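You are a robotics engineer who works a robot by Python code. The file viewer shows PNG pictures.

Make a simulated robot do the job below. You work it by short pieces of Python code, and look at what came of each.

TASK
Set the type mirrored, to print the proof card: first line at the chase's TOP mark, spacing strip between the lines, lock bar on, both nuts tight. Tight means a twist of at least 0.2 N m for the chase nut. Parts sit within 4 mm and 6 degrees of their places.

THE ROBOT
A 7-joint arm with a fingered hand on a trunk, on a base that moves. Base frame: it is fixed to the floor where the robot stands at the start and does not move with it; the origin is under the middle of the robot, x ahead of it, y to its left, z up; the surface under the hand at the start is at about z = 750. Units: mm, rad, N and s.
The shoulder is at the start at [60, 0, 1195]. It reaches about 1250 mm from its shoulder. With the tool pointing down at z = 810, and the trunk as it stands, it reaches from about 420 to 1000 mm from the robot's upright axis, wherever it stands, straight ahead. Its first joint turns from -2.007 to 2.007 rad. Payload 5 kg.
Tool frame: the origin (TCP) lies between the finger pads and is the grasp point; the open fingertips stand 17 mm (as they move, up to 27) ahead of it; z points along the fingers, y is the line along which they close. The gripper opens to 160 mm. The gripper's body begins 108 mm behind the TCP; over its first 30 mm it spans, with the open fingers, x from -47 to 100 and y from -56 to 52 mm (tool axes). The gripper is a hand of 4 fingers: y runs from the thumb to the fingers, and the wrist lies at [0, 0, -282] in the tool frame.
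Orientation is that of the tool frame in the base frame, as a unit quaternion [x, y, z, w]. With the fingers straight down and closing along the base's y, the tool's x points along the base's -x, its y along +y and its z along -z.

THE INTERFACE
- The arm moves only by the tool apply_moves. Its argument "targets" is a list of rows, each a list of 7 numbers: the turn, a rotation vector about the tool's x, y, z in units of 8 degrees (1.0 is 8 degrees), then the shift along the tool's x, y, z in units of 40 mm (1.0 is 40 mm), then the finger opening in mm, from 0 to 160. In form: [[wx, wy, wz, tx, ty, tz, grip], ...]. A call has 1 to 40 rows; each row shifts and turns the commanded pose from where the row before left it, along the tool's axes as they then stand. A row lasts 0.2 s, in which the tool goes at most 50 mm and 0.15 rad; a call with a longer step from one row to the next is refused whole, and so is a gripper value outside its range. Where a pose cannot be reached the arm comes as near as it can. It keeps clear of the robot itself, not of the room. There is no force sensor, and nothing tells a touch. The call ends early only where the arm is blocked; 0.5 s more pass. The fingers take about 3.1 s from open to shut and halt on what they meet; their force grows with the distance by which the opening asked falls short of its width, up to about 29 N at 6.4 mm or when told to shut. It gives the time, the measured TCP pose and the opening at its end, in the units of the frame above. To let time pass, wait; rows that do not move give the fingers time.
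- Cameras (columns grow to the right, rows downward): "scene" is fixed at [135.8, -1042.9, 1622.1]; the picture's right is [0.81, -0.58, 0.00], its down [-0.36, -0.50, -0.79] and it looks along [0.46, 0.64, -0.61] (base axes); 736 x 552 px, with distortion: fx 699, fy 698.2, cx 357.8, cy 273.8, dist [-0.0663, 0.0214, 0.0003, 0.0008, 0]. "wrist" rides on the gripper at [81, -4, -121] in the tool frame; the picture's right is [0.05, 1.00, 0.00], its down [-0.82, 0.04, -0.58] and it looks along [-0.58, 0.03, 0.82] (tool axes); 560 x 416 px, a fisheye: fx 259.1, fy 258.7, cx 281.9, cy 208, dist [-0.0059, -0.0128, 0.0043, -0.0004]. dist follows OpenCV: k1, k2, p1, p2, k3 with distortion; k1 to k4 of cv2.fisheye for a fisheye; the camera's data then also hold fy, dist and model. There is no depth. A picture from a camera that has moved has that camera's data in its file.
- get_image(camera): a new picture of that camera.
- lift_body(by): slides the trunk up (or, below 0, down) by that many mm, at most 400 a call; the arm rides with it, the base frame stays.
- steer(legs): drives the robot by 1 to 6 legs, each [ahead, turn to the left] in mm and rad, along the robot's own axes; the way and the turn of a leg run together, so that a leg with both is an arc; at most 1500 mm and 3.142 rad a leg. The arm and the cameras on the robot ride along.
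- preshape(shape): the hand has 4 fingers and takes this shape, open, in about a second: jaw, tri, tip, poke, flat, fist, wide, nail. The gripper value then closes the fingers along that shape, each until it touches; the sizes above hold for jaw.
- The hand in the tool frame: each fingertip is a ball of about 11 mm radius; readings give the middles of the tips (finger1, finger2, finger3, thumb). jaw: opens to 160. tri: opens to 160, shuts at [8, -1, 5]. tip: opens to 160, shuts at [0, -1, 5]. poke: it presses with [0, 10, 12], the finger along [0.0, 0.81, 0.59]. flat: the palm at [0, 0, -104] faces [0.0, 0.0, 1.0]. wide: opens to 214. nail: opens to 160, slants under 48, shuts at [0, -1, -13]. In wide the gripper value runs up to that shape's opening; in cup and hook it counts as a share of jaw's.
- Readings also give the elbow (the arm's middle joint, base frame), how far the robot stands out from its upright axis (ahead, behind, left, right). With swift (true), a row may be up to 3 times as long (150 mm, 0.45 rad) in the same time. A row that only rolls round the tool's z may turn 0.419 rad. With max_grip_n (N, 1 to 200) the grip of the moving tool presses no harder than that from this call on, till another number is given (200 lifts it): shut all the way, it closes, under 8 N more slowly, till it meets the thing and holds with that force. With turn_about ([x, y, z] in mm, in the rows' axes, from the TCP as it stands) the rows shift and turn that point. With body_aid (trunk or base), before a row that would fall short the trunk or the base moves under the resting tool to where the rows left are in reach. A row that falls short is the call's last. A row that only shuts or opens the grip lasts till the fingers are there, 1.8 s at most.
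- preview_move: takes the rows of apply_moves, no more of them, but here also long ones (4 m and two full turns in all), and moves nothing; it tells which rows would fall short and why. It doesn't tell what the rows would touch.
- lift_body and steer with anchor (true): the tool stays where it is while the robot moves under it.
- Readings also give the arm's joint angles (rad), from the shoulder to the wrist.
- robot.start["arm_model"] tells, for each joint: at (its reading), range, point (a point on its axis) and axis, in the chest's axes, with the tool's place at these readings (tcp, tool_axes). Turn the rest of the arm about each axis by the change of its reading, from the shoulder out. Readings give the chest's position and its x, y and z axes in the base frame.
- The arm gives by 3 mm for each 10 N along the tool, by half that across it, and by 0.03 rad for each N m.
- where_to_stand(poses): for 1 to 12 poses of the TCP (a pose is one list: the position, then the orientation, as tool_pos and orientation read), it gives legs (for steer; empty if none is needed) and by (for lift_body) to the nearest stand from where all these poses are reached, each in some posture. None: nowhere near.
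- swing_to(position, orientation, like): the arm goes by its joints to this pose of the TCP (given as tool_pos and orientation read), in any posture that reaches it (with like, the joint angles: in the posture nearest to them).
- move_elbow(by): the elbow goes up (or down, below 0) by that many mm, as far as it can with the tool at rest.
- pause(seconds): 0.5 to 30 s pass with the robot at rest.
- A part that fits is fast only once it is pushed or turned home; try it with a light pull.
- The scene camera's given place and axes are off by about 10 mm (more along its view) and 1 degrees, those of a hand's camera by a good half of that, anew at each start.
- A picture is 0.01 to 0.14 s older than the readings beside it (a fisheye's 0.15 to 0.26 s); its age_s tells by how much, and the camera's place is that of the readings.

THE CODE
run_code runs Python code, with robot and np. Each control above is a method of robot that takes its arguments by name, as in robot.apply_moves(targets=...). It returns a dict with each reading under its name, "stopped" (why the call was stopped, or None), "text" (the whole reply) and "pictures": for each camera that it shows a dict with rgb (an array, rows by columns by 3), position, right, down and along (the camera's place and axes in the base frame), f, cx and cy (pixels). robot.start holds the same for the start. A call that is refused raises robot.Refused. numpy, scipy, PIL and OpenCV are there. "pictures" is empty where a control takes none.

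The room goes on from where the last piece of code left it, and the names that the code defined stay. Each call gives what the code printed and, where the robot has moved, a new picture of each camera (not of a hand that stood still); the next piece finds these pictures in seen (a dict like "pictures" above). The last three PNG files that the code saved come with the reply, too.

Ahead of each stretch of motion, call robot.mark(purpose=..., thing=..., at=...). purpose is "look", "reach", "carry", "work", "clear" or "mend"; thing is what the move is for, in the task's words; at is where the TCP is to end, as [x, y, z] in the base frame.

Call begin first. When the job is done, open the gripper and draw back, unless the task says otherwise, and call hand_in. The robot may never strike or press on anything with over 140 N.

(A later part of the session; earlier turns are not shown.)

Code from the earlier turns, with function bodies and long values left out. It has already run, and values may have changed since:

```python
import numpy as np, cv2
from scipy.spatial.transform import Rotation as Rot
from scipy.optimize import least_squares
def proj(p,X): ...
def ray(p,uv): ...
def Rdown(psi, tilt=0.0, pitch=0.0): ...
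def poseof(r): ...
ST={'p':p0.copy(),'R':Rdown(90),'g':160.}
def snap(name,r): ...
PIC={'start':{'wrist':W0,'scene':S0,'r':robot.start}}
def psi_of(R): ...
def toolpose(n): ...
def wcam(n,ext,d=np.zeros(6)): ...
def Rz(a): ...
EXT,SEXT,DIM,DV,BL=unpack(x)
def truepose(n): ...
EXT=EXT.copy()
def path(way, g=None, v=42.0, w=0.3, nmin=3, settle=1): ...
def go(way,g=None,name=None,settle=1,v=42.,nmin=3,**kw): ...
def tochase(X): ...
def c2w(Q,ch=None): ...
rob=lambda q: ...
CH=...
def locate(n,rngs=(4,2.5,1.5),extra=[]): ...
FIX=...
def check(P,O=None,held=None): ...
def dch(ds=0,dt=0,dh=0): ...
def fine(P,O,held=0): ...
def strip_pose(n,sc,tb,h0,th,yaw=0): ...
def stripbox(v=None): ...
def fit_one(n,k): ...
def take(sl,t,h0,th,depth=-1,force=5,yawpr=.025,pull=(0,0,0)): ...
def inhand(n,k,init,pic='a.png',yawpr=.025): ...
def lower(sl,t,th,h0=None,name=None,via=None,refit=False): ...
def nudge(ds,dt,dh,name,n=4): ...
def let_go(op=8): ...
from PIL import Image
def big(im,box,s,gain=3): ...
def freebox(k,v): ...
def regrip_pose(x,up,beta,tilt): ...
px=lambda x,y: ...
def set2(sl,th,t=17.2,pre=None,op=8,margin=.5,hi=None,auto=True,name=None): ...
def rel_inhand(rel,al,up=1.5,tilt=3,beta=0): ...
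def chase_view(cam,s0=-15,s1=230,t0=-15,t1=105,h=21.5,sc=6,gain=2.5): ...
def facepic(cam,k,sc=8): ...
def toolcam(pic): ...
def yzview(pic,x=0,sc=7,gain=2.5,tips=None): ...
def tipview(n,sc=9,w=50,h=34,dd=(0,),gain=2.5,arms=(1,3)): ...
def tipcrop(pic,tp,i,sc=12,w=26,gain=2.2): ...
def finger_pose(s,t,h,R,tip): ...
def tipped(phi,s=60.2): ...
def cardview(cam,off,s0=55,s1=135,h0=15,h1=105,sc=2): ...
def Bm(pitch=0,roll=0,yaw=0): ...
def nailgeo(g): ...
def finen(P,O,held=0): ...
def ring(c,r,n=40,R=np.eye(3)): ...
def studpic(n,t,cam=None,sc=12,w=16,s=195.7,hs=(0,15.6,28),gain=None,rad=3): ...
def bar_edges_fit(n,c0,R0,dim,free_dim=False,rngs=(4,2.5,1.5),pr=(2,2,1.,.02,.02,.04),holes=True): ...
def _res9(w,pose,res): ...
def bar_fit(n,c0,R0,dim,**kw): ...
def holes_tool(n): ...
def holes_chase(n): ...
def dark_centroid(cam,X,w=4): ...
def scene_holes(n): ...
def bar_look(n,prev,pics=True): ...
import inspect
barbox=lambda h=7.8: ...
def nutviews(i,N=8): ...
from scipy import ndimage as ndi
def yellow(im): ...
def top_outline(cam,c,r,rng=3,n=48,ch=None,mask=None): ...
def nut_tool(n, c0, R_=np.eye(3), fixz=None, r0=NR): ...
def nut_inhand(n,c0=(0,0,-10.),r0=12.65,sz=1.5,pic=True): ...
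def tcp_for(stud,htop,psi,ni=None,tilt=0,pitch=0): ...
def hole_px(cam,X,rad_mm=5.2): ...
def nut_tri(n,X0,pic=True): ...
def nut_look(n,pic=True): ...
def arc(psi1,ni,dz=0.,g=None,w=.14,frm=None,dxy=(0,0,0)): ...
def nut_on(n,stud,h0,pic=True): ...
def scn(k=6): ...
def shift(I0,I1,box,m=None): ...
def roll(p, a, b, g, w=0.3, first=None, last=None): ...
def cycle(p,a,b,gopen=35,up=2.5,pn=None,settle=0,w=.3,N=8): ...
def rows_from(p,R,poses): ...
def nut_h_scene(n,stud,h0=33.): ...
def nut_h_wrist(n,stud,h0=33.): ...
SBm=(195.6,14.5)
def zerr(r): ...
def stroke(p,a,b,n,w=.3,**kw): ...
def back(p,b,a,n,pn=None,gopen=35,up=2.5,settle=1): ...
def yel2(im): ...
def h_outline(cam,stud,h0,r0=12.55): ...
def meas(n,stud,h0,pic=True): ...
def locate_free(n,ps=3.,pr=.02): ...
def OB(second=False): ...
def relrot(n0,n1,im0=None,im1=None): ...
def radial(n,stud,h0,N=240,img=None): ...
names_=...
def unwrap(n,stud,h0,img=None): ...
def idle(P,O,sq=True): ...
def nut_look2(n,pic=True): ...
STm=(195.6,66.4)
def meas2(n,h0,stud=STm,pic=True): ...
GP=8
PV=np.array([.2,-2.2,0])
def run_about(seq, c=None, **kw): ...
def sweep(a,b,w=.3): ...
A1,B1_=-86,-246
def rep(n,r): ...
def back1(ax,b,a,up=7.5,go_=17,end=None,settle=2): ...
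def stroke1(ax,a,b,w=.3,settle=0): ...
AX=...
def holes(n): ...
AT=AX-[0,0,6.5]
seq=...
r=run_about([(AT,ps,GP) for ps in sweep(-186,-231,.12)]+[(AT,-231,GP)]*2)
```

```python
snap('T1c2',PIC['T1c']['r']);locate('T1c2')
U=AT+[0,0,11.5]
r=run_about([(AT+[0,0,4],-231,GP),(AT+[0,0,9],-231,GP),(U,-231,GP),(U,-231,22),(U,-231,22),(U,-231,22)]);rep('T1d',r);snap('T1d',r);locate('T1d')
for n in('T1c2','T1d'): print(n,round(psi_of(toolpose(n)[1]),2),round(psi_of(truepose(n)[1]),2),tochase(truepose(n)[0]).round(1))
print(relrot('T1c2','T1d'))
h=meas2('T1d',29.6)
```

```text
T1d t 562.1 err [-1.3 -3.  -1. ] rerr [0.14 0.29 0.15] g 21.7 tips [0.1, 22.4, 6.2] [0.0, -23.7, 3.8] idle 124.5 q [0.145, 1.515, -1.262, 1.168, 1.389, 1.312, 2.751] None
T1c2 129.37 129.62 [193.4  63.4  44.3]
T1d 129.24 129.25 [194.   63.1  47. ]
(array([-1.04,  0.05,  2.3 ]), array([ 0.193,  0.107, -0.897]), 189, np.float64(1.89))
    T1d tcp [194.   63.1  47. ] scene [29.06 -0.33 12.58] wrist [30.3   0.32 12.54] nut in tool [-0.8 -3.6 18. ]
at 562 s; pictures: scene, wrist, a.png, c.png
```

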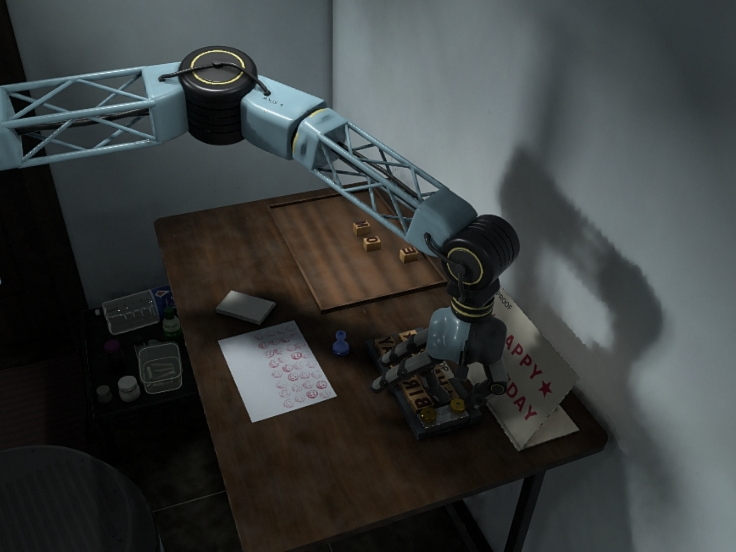

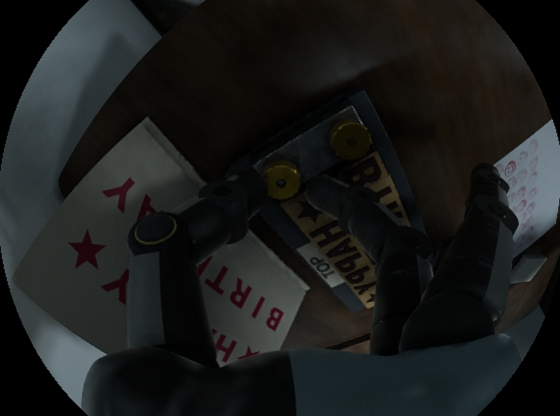

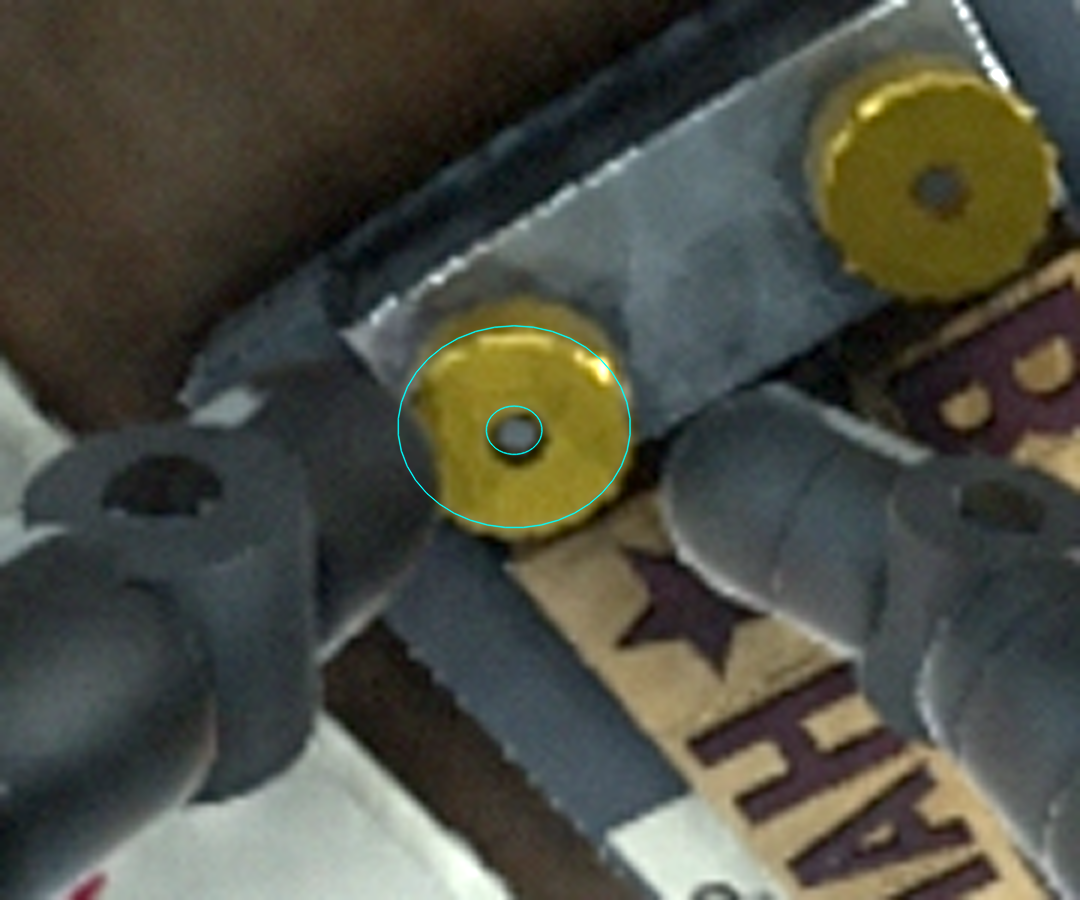

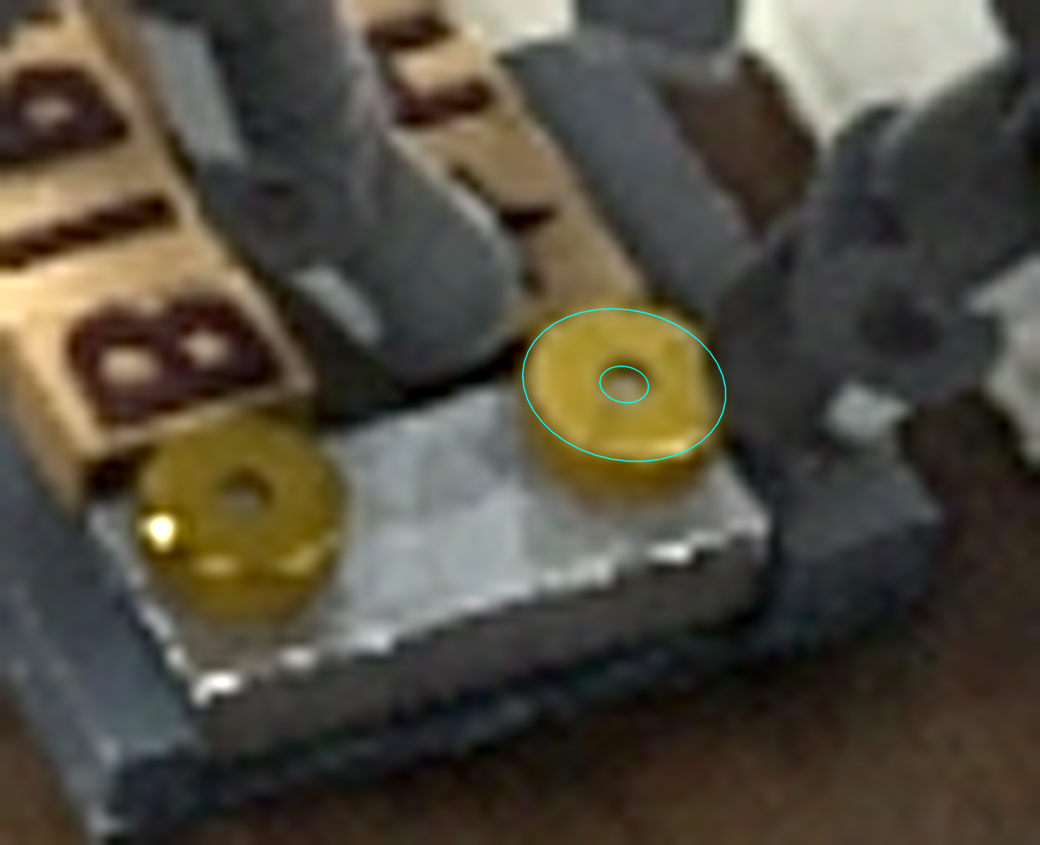

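```python
def knurl(n,stud,h0=29.8,img=None,k=18,ks=None,dbg=False):
    cam=wcam(n,EXT,DV[n]);im=(cam['rgb'] if img is None else img).astype(float);C=np.array(cam['position']);c=c2w([*stud,h0])
    lg=np.log(im+3);chs=(lg[...,0]+lg[...,1])/2-lg[...,2];lum=im[...,:2].mean(2)
    N=360;a=np.linspace(0,2*np.pi,N,endpoint=False);rr=np.arange(9.5,15.6,.1);v=c-C;rel=np.degrees((a-np.arctan2(-v[1],-v[0])+np.pi)%(2*np.pi)-np.pi)
    for it in range(3):
        X=c+np.stack([rr[None]*np.cos(a)[:,None],rr[None]*np.sin(a)[:,None],0*a[:,None]*rr[None]],-1);U=proj(cam,X.reshape(-1,3))
        V=np.stack([ndi.map_coordinates(im[...,j],[U[:,1],U[:,0]],order=3).reshape(N,-1) for j in range(3)],-1)
        fg=ndi.uniform_filter1d(V[:,5:15].mean(1),21,axis=0,mode='wrap');bg=ndi.uniform_filter1d(V[:,-12:].mean(1),13,axis=0,mode='wrap');d=fg-bg;d2=(d*d).sum(1)
        al=((V-bg[:,None])*d[:,None]).sum(2)/d2[:,None].clip(1);e=rr[15]+.1*al[:,15:-12].clip(-.1,1.1).sum(1)
        yel=(fg[:,1]-fg[:,2])/fg[:,1].clip(1);inner=V[:,12:18].mean(1);ok=(abs(rel)>70)&(yel>.45)&(d2>100)&((inner[:,1]-inner[:,2])/inner[:,1].clip(1)>.4)&((bg[:,1]-bg[:,2])/bg[:,1].clip(1)<.5)&(abs(e-12.5)<2.2-.55*it)
        ok=ndi.minimum_filter1d(ok,7,mode='wrap')
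        A=np.c_[np.cos(a),np.sin(a)][ok];s=np.linalg.lstsq(np.r_[A,.3*np.eye(2)],np.r_[e[ok]-12.5,0,0],rcond=None)[0];c=c+[s[0],s[1],0]
    w=ok*1.;sm=ndi.gaussian_filter1d(e*w,9,mode='wrap')/ndi.gaussian_filter1d(w,9,mode='wrap').clip(1e-3);res=(e-sm)*w
    f=lambda k:(res*np.exp(-1j*k*a)).sum()/max(w.sum(),1)*2
    if ks is not None: return np.array([abs(f(k)) for k in ks])
    z=f(k);return round(float((-np.degrees(np.angle(z))/k)%(360/k)),1),round(float(abs(z)),2),int(w.sum())
L0=['T0g','T0j','M1','N1p','N1q','N1r','N1t','N1s1','N1s3','N1s5','N1s8','N1b3','N1b7','N1b9','N1b10','T1c','T1d']
for n in L0:
    if n not in DV: locate(n)
print(dict(zip(range(14,25),np.mean([knurl(n,SBm,ks=range(14,25)) for n in L0],0).round(3))))
for k in(18,19,20): print(k,[(n,)+knurl(n,SBm,k=k) for n in L0])
print('nut0 history',[(n,)+knurl(n,SBm,h0) for n,h0 in names_])
print('nut1',[(n,)+knurl(n,STm,max(29.8,34.2-.42*j)) for j,n in enumerate(['N1t']+['N1b%d'%j for j in range(1,11)]+['T1d'])])
```

```text
{14: np.float64(0.081), 15: np.float64(0.062), 16: np.float64(0.069), 17: np.float64(0.077), 18: np.float64(0.109), 19: np.float64(0.086), 20: np.float64(0.057), 21: np.float64(0.051), 22: np.float64(0.047), 23: np.float64(0.052), 24: np.float64(0.051)}
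18 [('T0g', 19.5, 0.05, 141), ('T0j', 13.7, 0.15, 207), ('M1', 14.4, 0.04, 142), ('N1p', 12.5, 0.11, 168), ('N1q', 13.8, 0.13, 214), ('N1r', 11.8, 0.1, 214), ('N1t', 14.1, 0.13, 214), ('N1s1', 12.7, 0.05, 191), ('N1s3', 11.5, 0.07, 180), ('N1s5', 10.3, 0.09, 203), ('N1s8', 12.8, 0.15, 202), ('N1b3', 16.6, 0.08, 156), ('N1b7', 14.4, 0.1, 170), ('N1b9', 14.7, 0.15, 176), ('N1b10', 13.1, 0.12, 165), ('T1c', 14.3, 0.12, 120), ('T1d', 16.3, 0.2, 143)]
19 [('T0g', 7.1, 0.05, 141), ('T0j', 15.2, 0.11, 207), ('M1', 14.9, 0.04, 142), ('N1p', 2.0, 0.09, 168), ('N1q', 3.3, 0.1, 214), ('N1r', 1.7, 0.12, 214), ('N1t', 2.7, 0.08, 214), ('N1s1', 17.6, 0.02, 191), ('N1s3', 16.0, 0.12, 180), ('N1s5', 14.1, 0.03, 203), ('N1s8', 16.3, 0.1, 202), ('N1b3', 3.5, 0.06, 156), ('N1b7', 5.8, 0.09, 170), ('N1b9', 4.9, 0.16, 176), ('N1b10', 2.2, 0.13, 165), ('T1c', 0.4, 0.03, 120), ('T1d', 15.2, 0.11, 143)]
20 [('T0g', 11.6, 0.06, 141), ('T0j', 2.4, 0.03, 207), ('M1', 4.0, 0.01, 142), ('N1p', 13.0, 0.04, 168), ('N1q', 14.8, 0.03, 214), ('N1r', 12.3, 0.05, 214), ('N1t', 12.5, 0.02, 214), ('N1s1', 5.9, 0.01, 191), ('N1s3', 4.3, 0.07, 180), ('N1s5', 5.9, 0.07, 203), ('N1s8', 1.1, 0.04, 202), ('N1b3', 12.9, 0.11, 156), ('N1b7', 15.5, 0.05, 170), ('N1b9', 14.0, 0.08, 176), ('N1b10', 12.2, 0.05, 165), ('T1c', 12.6, 0.09, 120), ('T1d', 14.7, 0.15, 143)]
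nut0 history [('N0t', 17.9, 0.15, 214), ('N0v', 18.1, 0.15, 214), ('N0w', 16.9, 0.16, 214), ('N0x0', 19.1, 0.17, 214), ('N0x1', 3.2, 0.14, 214), ('N0b5', 17.3, 0.16, 214), ('N0b6', 17.7, 0.16, 214), ('N0b7', 15.8, 0.2, 214), ('N0b8', 12.7, 0.18, 214), ('N0b9', 17.5, 0.16, 214), ('N0b10', 16.1, 0.13, 214), ('T0c', 6.3, 0.12, 169), ('T0d', 6.0, 0.18, 173), ('T0g', 19.6, 0.05, 141), ('T0j', 13.9, 0.15, 206)]
nut1 [('N1t', 17.3, 0.08, 196), ('N1b1', 9.0, 0.16, 151), ('N1b2', 9.3, 0.15, 156), ('N1b3', 14.8, 0.03, 132), ('N1b4', 9.1, 0.08, 146), ('N1b5', 3.5, 0.21, 163), ('N1b6', 4.3, 0.11, 158), ('N1b7', 4.9, 0.2, 171), ('N1b8', 4.9, 0.2, 159), ('N1b9', 17.2, 0.14, 176), ('N1b10', 7.5, 0.03, 143), ('T1d', 17.7, 0.13, 129)]
at 562 s; pictures: none, as the robot has not moved
```

```python
def wavg(k=10): return np.mean([robot.get_image(camera='wrist')['pictures']['wrist']['rgb'].astype(float) for _ in range(k)],0)
AVG={'T1d':wavg(12)}
print(knurl('T1d',STm,img=AVG['T1d']),knurl('T1d',SBm,img=AVG['T1d']),np.abs(AVG['T1d']-PIC['T1d']['wrist']['rgb']).mean())
def surf(C,v):
    if v[2]>-.05: return None
    for hh,t0,t1,s0,s1 in((21,1,80,0,178),(15.6,1,80,180,212),(12,-11,102,-10,216)):
        x=C+v*((CH[2]+hh-C[2])/v[2]);q=tochase(x)
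        if s0<q[0]<s1 and t0<q[1]<t1: return x
    x=C+v*((749.5-C[2])/v[2]);q=tochase(x)
    if q[1]>125 and 30<q[0]<400:
        cc,Rc_,dm=FIX['card'];nn=Rc_[:,2];x=C+v*(((cc-C)@nn)/(v@nn));q=tochase(x)
        return x if 45<q[0]<292 and -6<q[2]<130 else None
    return x if q[0]<320 and q[1]>-330 and q[1]<250 else None
def relrot2(n0,n1,im0=None,im1=None,pic=None):
    c0=wcam(n0,EXT,DV[n0]);pre=lambda im:np.clip(255*(im.astype(float).mean(2)/110)**.6,0,255).astype(np.uint8)
    a,b=pre(PIC[n0]['wrist']['rgb'] if im0 is None else im0),pre(PIC[n1]['wrist']['rgb'] if im1 is None else im1);m=np.zeros(a.shape,np.uint8);cv2.circle(m,(282,208),266,255,-1);m[340:]=0
    p0=cv2.goodFeaturesToTrack(a,600,.03,4,mask=m);kw=dict(winSize=(11,11),maxLevel=2);p1,st,er=cv2.calcOpticalFlowPyrLK(a,b,p0,None,**kw);p2,s2,_=cv2.calcOpticalFlowPyrLK(b,a,p1,None,**kw)
    ok=(st[:,0]==1)&(np.linalg.norm(p2-p0,axis=2)[:,0]<.15)&(er[:,0]<np.percentile(er,70));p0,p1=p0[ok,0],p1[ok,0]
    hm=np.zeros(a.shape,np.uint8)
    for poly in([(80,350),(118,345),(120,225),(190,180),(245,158),(300,158),(300,215),(255,250),(222,262),(230,350)],[(290,165),(335,168),(410,212),(430,195),(425,140),(470,140),(510,165),(525,260),(505,350),(365,350),(362,255),(290,215)]): cv2.fillPoly(hm,[np.array(poly)],1)
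    C=np.array(c0['position']);X=[surf(C,v) for v in ray(c0,p0)];ok=np.array([x is not None and not hm[int(p[1]),int(p[0])] for x,p in zip(X,p0)]);X=np.array([x for x,o in zip(X,ok) if o]);p0,p1=p0[ok],p1[ok];e=np.zeros(6);use=np.ones(len(X),bool)
    for thr in(1.,.5,.3,.3):
        oo=least_squares(lambda e:np.r_[rob((proj(wcam(n0,EXT,DV[n0]+e),X[use])-p1[use]).ravel()/(thr/2)),e[:3]/5,e[3:]/.03],e,x_scale='jac');e=oo.x;res=np.linalg.norm(proj(wcam(n0,EXT,DV[n0]+e),X)-p1,axis=1);use=res<thr
    if pic:
        im=cv2.resize(cv2.cvtColor(a,cv2.COLOR_GRAY2RGB),None,fx=2,fy=2)
        for p,q,u in zip(p0,p1,use): cv2.line(im,tuple((p*2).astype(int)),tuple((p*2+(q-p)*8).astype(int)),(0,255,0) if u else (255,0,0),1)
        Image.fromarray(im).save(pic)
    return e[:3].round(2),np.degrees(e[3:]).round(3),int(use.sum()),len(X),np.median(res[use]).round(2)
print(relrot2('T1c2','T1d',im1=AVG['T1d'],pic='a.png'));print(relrot2('T0i2','T0j'),relrot2('T0b','T0c'))
Image.fromarray(big(AVG['T1d'],(250,110,390,215),8,3.5)).save('b.png')
```

```text
(18.2, 0.13, 127) (16.2, 0.24, 140) 6.202804606417887
(array([-0.86, -0.24,  2.53]), array([ 0.265,  0.393, -0.766]), 82, 107, np.float64(0.09))
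(array([ 0.16, -0.08, -1.23]), array([ 0.06 ,  0.075, -0.366]), 111, 131, np.float64(0.1)) (array([ 0.15, -0.26, -1.13]), array([-0.069, -0.   , -0.295]), 151, 170, np.float64(0.09))
at 562 s; pictures: a.png, b.png
```

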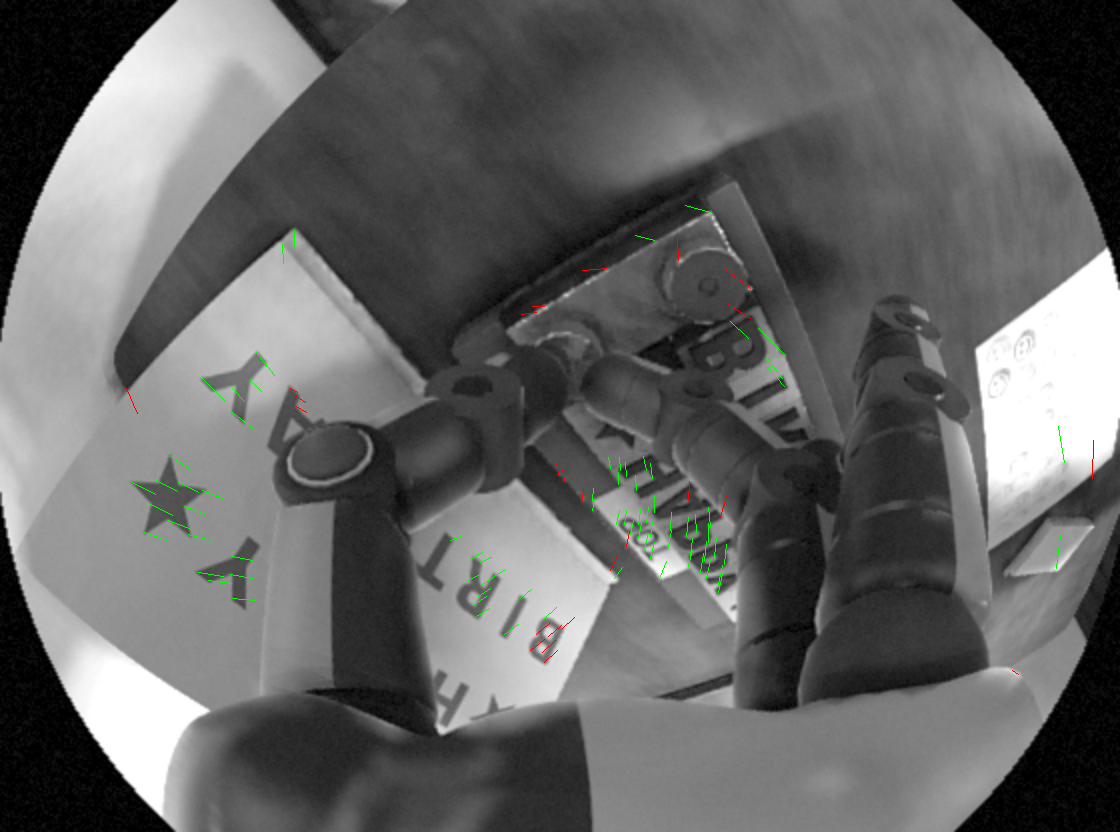

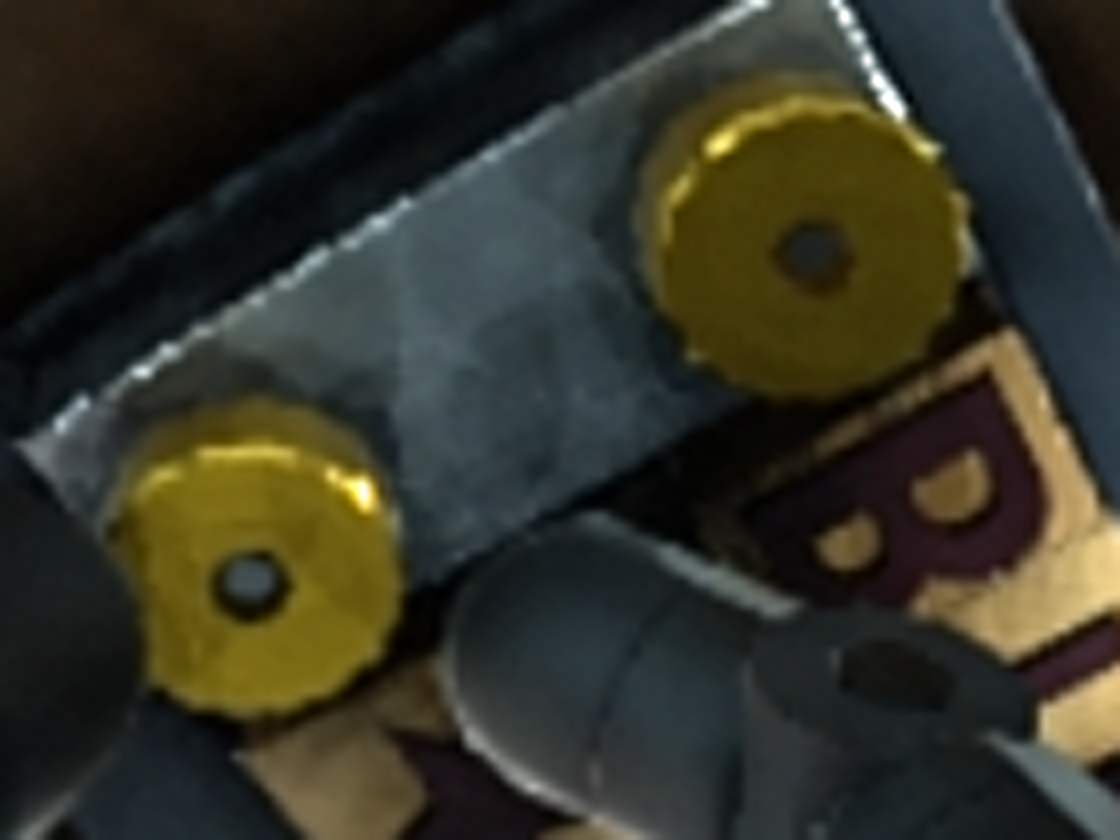

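```python
print('press only',relrot2('T1a','N1b10',pic='a.png'))
print('light press only',relrot2('N1u','N1t'))
def fk_rot(q):
    M=robot.start['arm_model'];R=np.eye(3)
    for a,q0,qq in zip(M['axis'],M['at'],q): R=R@Rot.from_rotvec(np.array(a)*(qq-q0)).as_matrix()
    return R@np.array(M['tool_axes']).T
for a,b in(('T1c','T1d'),('T1a','N1b10'),('T0i','T0j'),('T0f','T0g'),('T0b','T0c')):
    Ra,Rb=fk_rot(PIC[a]['r']['joint angles']),fk_rot(PIC[b]['r']['joint angles']);print(a,b,'joints',np.degrees(Rot.from_matrix(Rb@Ra.T).as_rotvec()).round(2),'cam data',np.degrees(Rot.from_matrix(toolpose(b)[1]@toolpose(a)[1].T).as_rotvec()).round(2),'reading',np.degrees(Rot.from_matrix(poseof(PIC[b]['r'])[1]@poseof(PIC[a]['r'])[1].T).as_rotvec()).round(2))
print(PIC['T1d']['r']['text'])
```

```text
Traceback (most recent call last):
  File "code209", line 1, in <module>
    print('press only',relrot2('T1a','N1b10',pic='a.png'))
                       ~~~~~~~^^^^^^^^^^^^^^^^^^^^^^^^^^^
  File "code208", line 21, in relrot2
    C=np.array(c0['position']);X=[surf(C,v) for v in ray(c0,p0)];ok=np.array([x is not None and not hm[int(p[1]),int(p[0])] for x,p in zip(X,p0)]);X=np.array([x for x,o in zip(X,ok) if o]);p0,p1=p0[ok],p1[ok];e=np.zeros(6);use=np.ones(len(X),bool)
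                                                                                                                                                                                                   ~~^^^^
IndexError: arrays used as indices must be of integer (or boolean) type
at 562 s; pictures: none, as the robot has not moved
```

```python
src=inspect.getsource(relrot2).replace("np.percentile(er,70)","np.nanpercentile(er[st==1],70)");exec(src)
print('press only',relrot2('T1a','N1b10',pic='a.png'))
print('light press only',relrot2('N1u','N1t'))
print('pressed twist',relrot2('T1c2','T1d'))
def fk_rot(q):
    M=robot.start['arm_model'];R=np.eye(3)
    for a,q0,qq in zip(M['axis'],M['at'],q): R=R@Rot.from_rotvec(np.array(a)*(qq-q0)).as_matrix()
    return R@np.array(M['tool_axes']).T
for a,b in(('T1c','T1d'),('T1a','N1b10'),('T0i','T0j'),('T0f','T0g'),('T0b','T0c')):
    Ra,Rb=fk_rot(PIC[a]['r']['joint angles']),fk_rot(PIC[b]['r']['joint angles']);print(a,b,'joints',np.degrees(Rot.from_matrix(Rb@Ra.T).as_rotvec()).round(2),'cam data',np.degrees(Rot.from_matrix(toolpose(b)[1]@toolpose(a)[1].T).as_rotvec()).round(2),'reading',np.degrees(Rot.from_matrix(poseof(PIC[b]['r'])[1]@poseof(PIC[a]['r'])[1].T).as_rotvec()).round(2))
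print(PIC['T1d']['r']['text'])
```

```text
press only (array([-0.75,  1.49,  5.14]), array([0.15 , 0.188, 0.197]), 130, 200, np.float64(0.13))
light press only (array([-0.72,  1.44,  1.3 ]), array([0.126, 0.053, 0.105]), 120, 194, np.float64(0.15))
pressed twist (array([-0.62, -0.33,  2.2 ]), array([ 0.435,  0.367, -0.66 ]), 28, 81, np.float64(0.12))
T1c T1d joints [ 0.4   0.38 -0.12] cam data [ 0.43  0.66 -0.13] reading [ 0.53  0.55 -0.  ]
T1a N1b10 joints [0.13 0.13 0.34] cam data [0.17 0.17 0.24] reading [-0.    0.11  0.34]
T0i T0j joints [ 0.12  0.2  -0.38] cam data [ 0.1   0.01 -0.3 ] reading [ 0.11  0.04 -0.51]
T0f T0g joints [ 0.19  0.14 -0.68] cam data [ 0.17  0.09 -0.57] reading [ 0.21  0.1  -0.51]
T0b T0c joints [-0.06 -0.1  -0.33] cam data [-0.06  0.03 -0.22] reading [-0.13 -0.1  -0.46]
time_s: 562.1
tool_pos: [714.8, -529.3, 802.1]
orientation: [-0.335, 0.942, 0.002, -0.002]
grip_width: 21.7
shape: tip
fingertips: [[30.2, 124.5, -14.7], [0.1, 22.4, 6.2], [-29.3, 124.9, -15.1], [0.0, -23.7, 3.8]]
joint angles: [0.145, 1.515, -1.262, 1.168, 1.389, 1.312, 2.751]
elbow: [551.6, -111.3, 1191.8]
joints allow a turn about the tool's z of: [0.175, -6.283]
trunk travel left (down, up): [-536.0, 454.0]
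robot x, y, heading: [0.8, 2.4, -0.003]
stands out: [777.0, 310.0, 350.0, 608.0]
chest position: [0.0, -0.5, 1180.4]
chest axes: [[1.0, -0.0001, -0.0001], [0.0001, 1.0, 0.0001], [0.0001, -0.0001, 1.0]]
at 562 s; pictures: a.png
```

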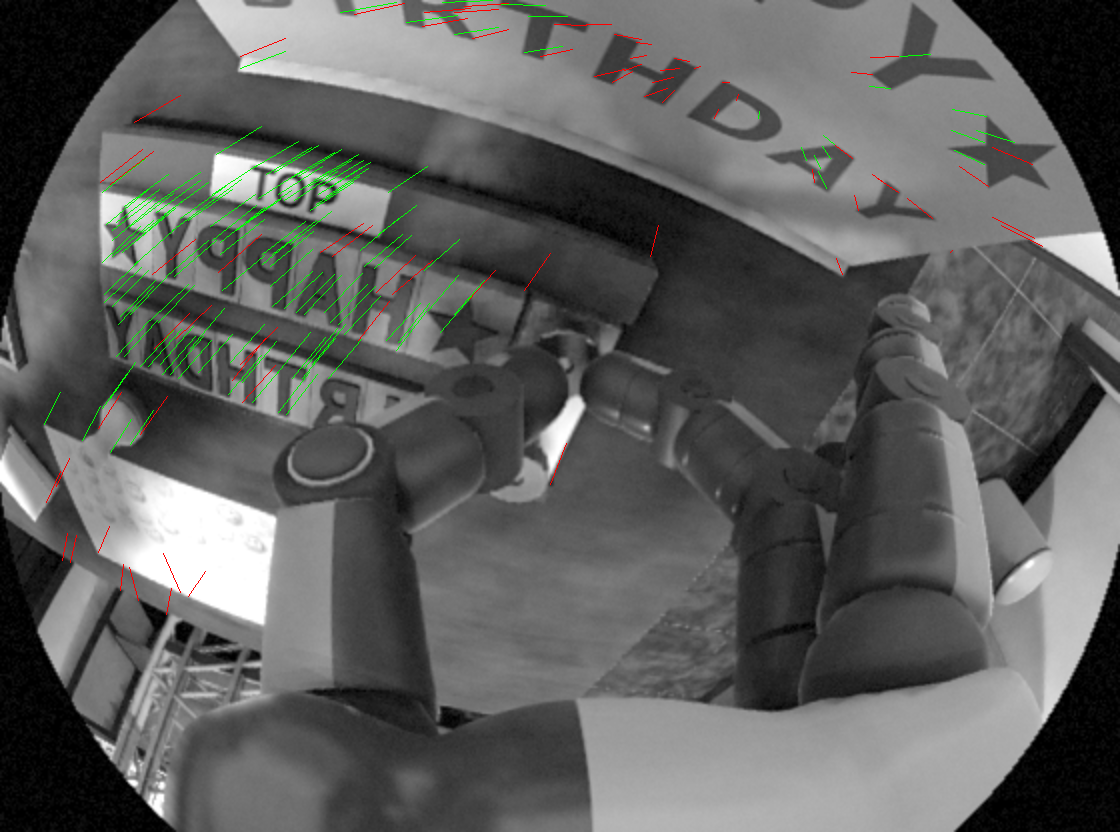

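```python
sh=Rdown(-213)@np.array([0,-1.,0]);A2=AX+sh;AT2=AT+sh-[0,0,3.8];a=-195
sw=sweep(-231,a,.14)
seq=[(U+[0,0,2]+sh*min(1,(i+1)/3),ps,17) for i,ps in enumerate(sw)]+[(A2+[0,0,5.],a,GP),(A2+[0,0,2.],a,GP),(A2,a,GP),(A2,a,GP)]+[(A2+(AT2-A2)*u,a,GP) for u in(.3,.6,.85,1,1)]
r=run_about(seq);rep('T1e',r);snap('T1e',r)
r=run_about([(AT2,ps,GP) for ps in sweep(a,-231,.11)]+[(AT2,-231,GP)]*2);rep('T1f',r);snap('T1f',r);locate('T1f');AVG['T1f']=wavg(6)
U2=U+sh
r=run_about([(AT2+[0,0,5],-231,GP),(AT2+[0,0,11],-231,GP),(U2,-231,GP),(U2,-231,24),(U2,-231,24),(U2,-231,24)]);rep('T1g',r);snap('T1g',r);locate('T1g');AVG['T1g']=wavg(12)
print('springback',relrot2('T1f','T1g',AVG['T1f'],AVG['T1g']),np.degrees(Rot.from_matrix(toolpose('T1g')[1]@toolpose('T1f')[1].T).as_rotvec()).round(2))
print('knurl nut1',knurl('T1d',STm,img=AVG['T1d']),knurl('T1g',STm,img=AVG['T1g']),'nut0',knurl('T1d',SBm,img=AVG['T1d']),knurl('T1g',SBm,img=AVG['T1g']))
h=meas2('T1g',29.6)
Image.fromarray(np.vstack([big(AVG[n],(250,110,390,215),6,3.5) for n in('T1d','T1g')])).save('b.png')
```

```text
T1e t 565.6 err [-0.9 -2.2 11.9] rerr [-0.09 -0.07  0.21] g 12.7 tips [0.3, 12.2, 3.2] [0.2, -13.5, 2.6] idle 95.9 q [0.155, 1.515, -1.23, 1.157, 1.377, 1.283, 2.124] None
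T1f t 567.5 err [ 0.3 -2.7 10.6] rerr [-0.29 -0.22  0.88] g 12.5 tips [0.3, 12.2, 3.8] [0.2, -13.5, 2.6] idle 93.7 q [0.147, 1.527, -1.253, 1.162, 1.401, 1.293, 2.737] None
T1g t 569.4 err [-1.5 -2.7 -2.9] rerr [0.   0.   0.26] g 24.3 tips [0.3, 23.0, 6.3] [-0.2, -24.7, 4.8] idle 124.0 q [0.148, 1.52, -1.25, 1.164, 1.391, 1.297, 2.749] None
springback (array([-0.51, -0.56,  1.78]), array([ 0.28 ,  0.255, -0.743]), 76, 102, np.float64(0.1)) [ 0.2   0.29 -0.83]
knurl nut1 (18.2, 0.13, 127) (6.1, 0.16, 198) nut0 (16.2, 0.24, 140) (14.4, 0.24, 139)
    T1g tcp [195.8  63.8  46.3] scene [29.16 -0.29 12.47] wrist [28.82 -0.16 12.37] nut in tool [-1.8 -1.9 17.2]
at 569 s; pictures: scene, wrist, a.png, c.png, b.png
```

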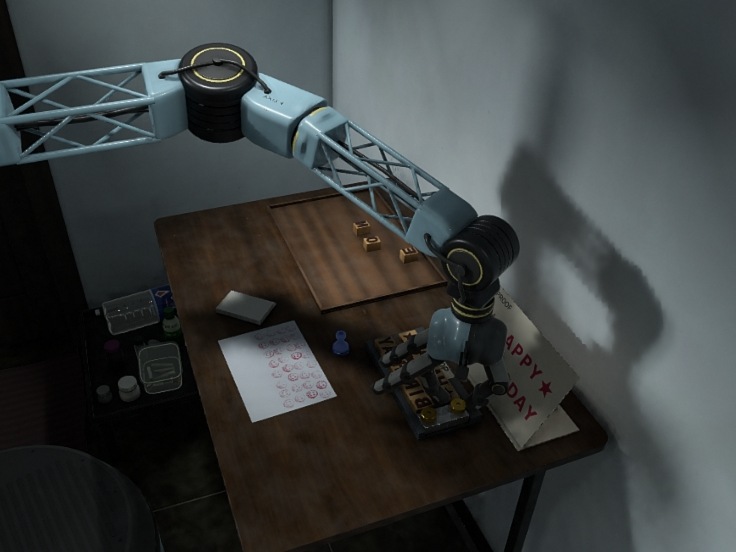

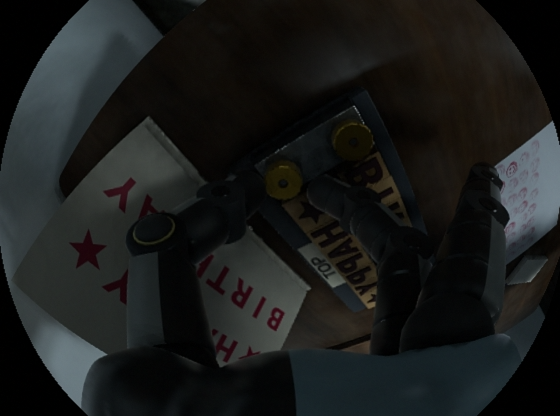

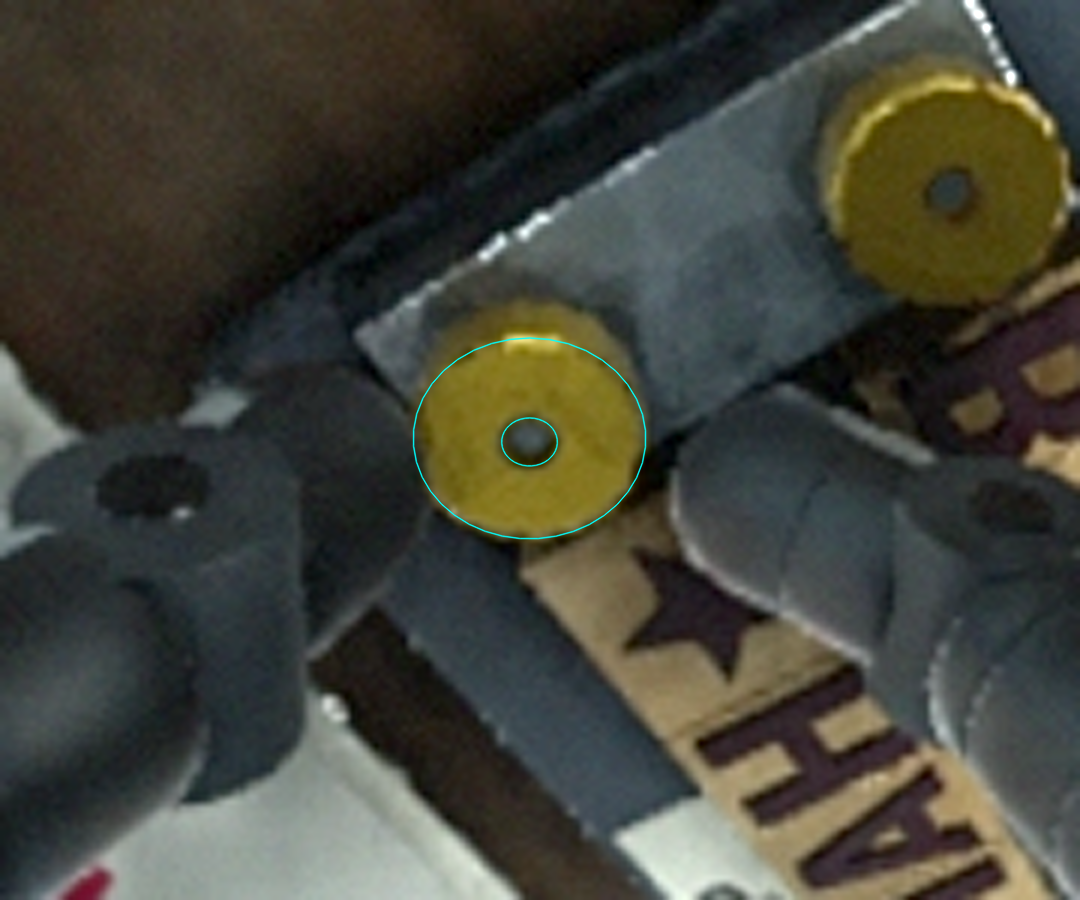

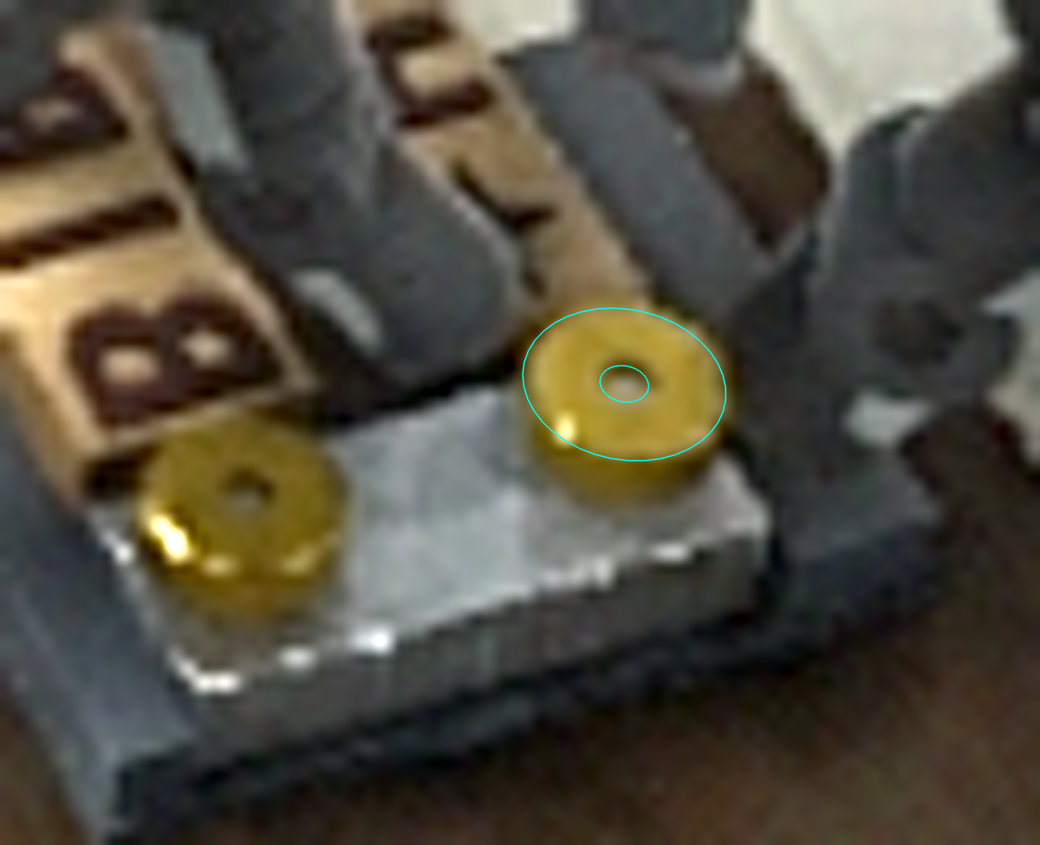

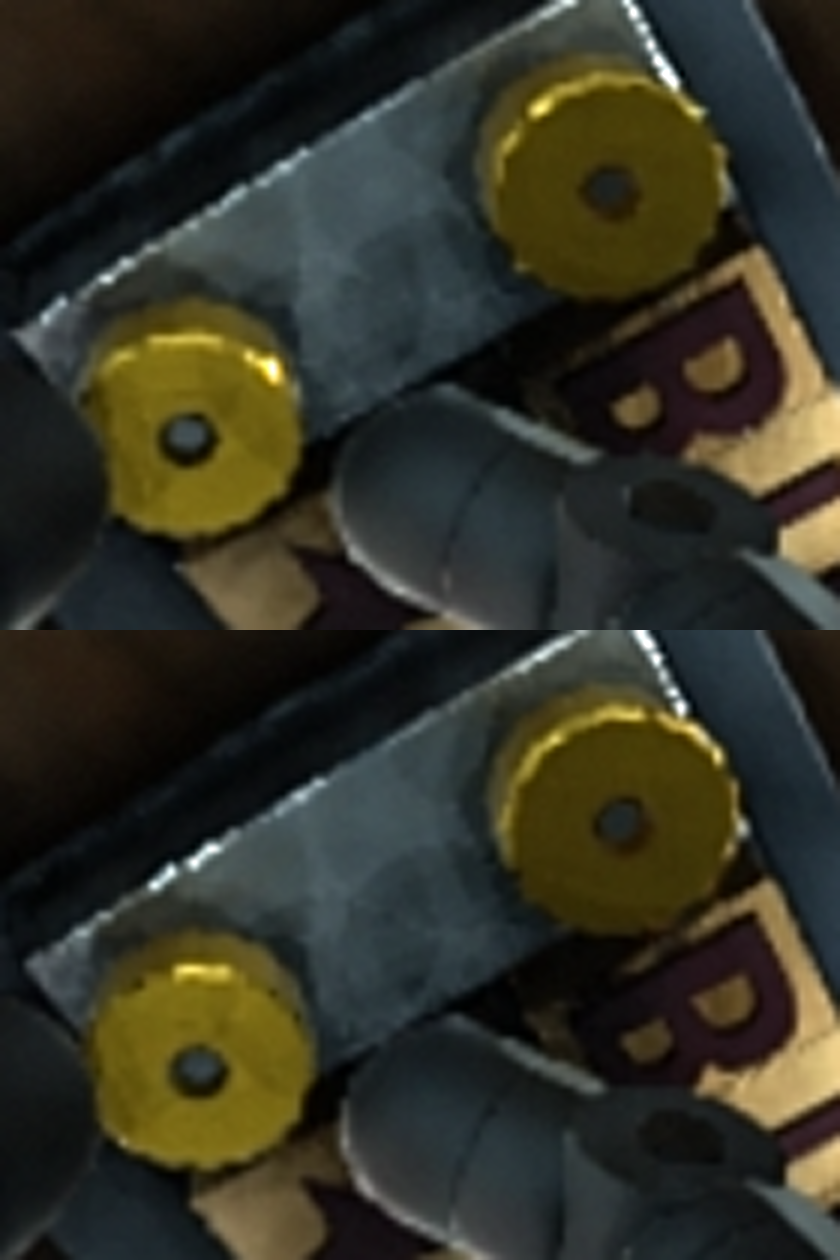

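```python
robot.mark(purpose='reach',thing='first chase nut',at=c2w([195.6,12.2,45]).round(0).tolist())
D=dch(-.3,-52,0);A0=A2+D;AT0=AT2+D;a=-195
pe=A0+[0,0,7]-Rdown(a)@PV;p0=ST['p'].copy()
way=[(p0+[0,0,10]+dch(0,-3,0),-228,0,0),((p0+pe)/2+[0,0,12],-213,0,0),(pe+[0,0,7]+dch(0,2,0),-198,0,0),(pe,a,0,0)]
P=path(way,[24,24,17],v=16,settle=2);off=truepose('T1g')[0]-p0
O3=OB(True);O3.update({'n1_%d'%k:(c2w([195.6,66.4,23]),Rz(aa),np.array([24.6,6.6,14.])) for k,aa in enumerate(range(0,180,30))})
Pt=[(p+off,R,g) for p,R,g in P];c1,c2,c3=fine(Pt[1:],O3),idle(Pt,O3,False),check(Pt);print(len(P),c1,c2,c3)
assert min(c1.values())>1 and min(c3.values())>8
r=go(way,[24,24,17],name='T2a',v=16,settle=2);h=meas2('T2a',29.6,SBm);AVG['T2a']=wavg(12);print(knurl('T2a',SBm,img=AVG['T2a']),knurl('T2a',STm,img=AVG['T2a']))
```

```text
10 {'T:nut0': 2.1, 'T:nutb2': 2.1, 'T:nutb1': 3.5, 'T:nut1': 4.4} {'relief': 35.0, 'type': 36.4, 'bot': 39.1} {'card': 38, 'stamp': 102, 'wall': 161}
t 571.5 pos [ 665.7 -517.1  802.9] err [ 0.  -1.9 -2.2] rerr [ 0.16 -0.02  0.3 ] psi 165.3 g 16.9 stop None 
 tips [[30.1, 124.7, -14.7], [-0.7, 19.2, 6.3], [-29.8, 124.6, -15.1], [0.2, -20.3, 4.1]] q [0.101, 1.485, -1.223, 1.349, 1.407, 1.257, 1.988]
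    T2a tcp [196.5  12.   48.2] scene [27.56 -1.32 11.18] wrist [28.36 -0.27 13.  ] nut in tool [-0.9 -2.5 20.6]
(11.1, 0.11, 69) (3.9, 0.23, 112)
at 572 s; pictures: scene, wrist, a.png, c.png
```

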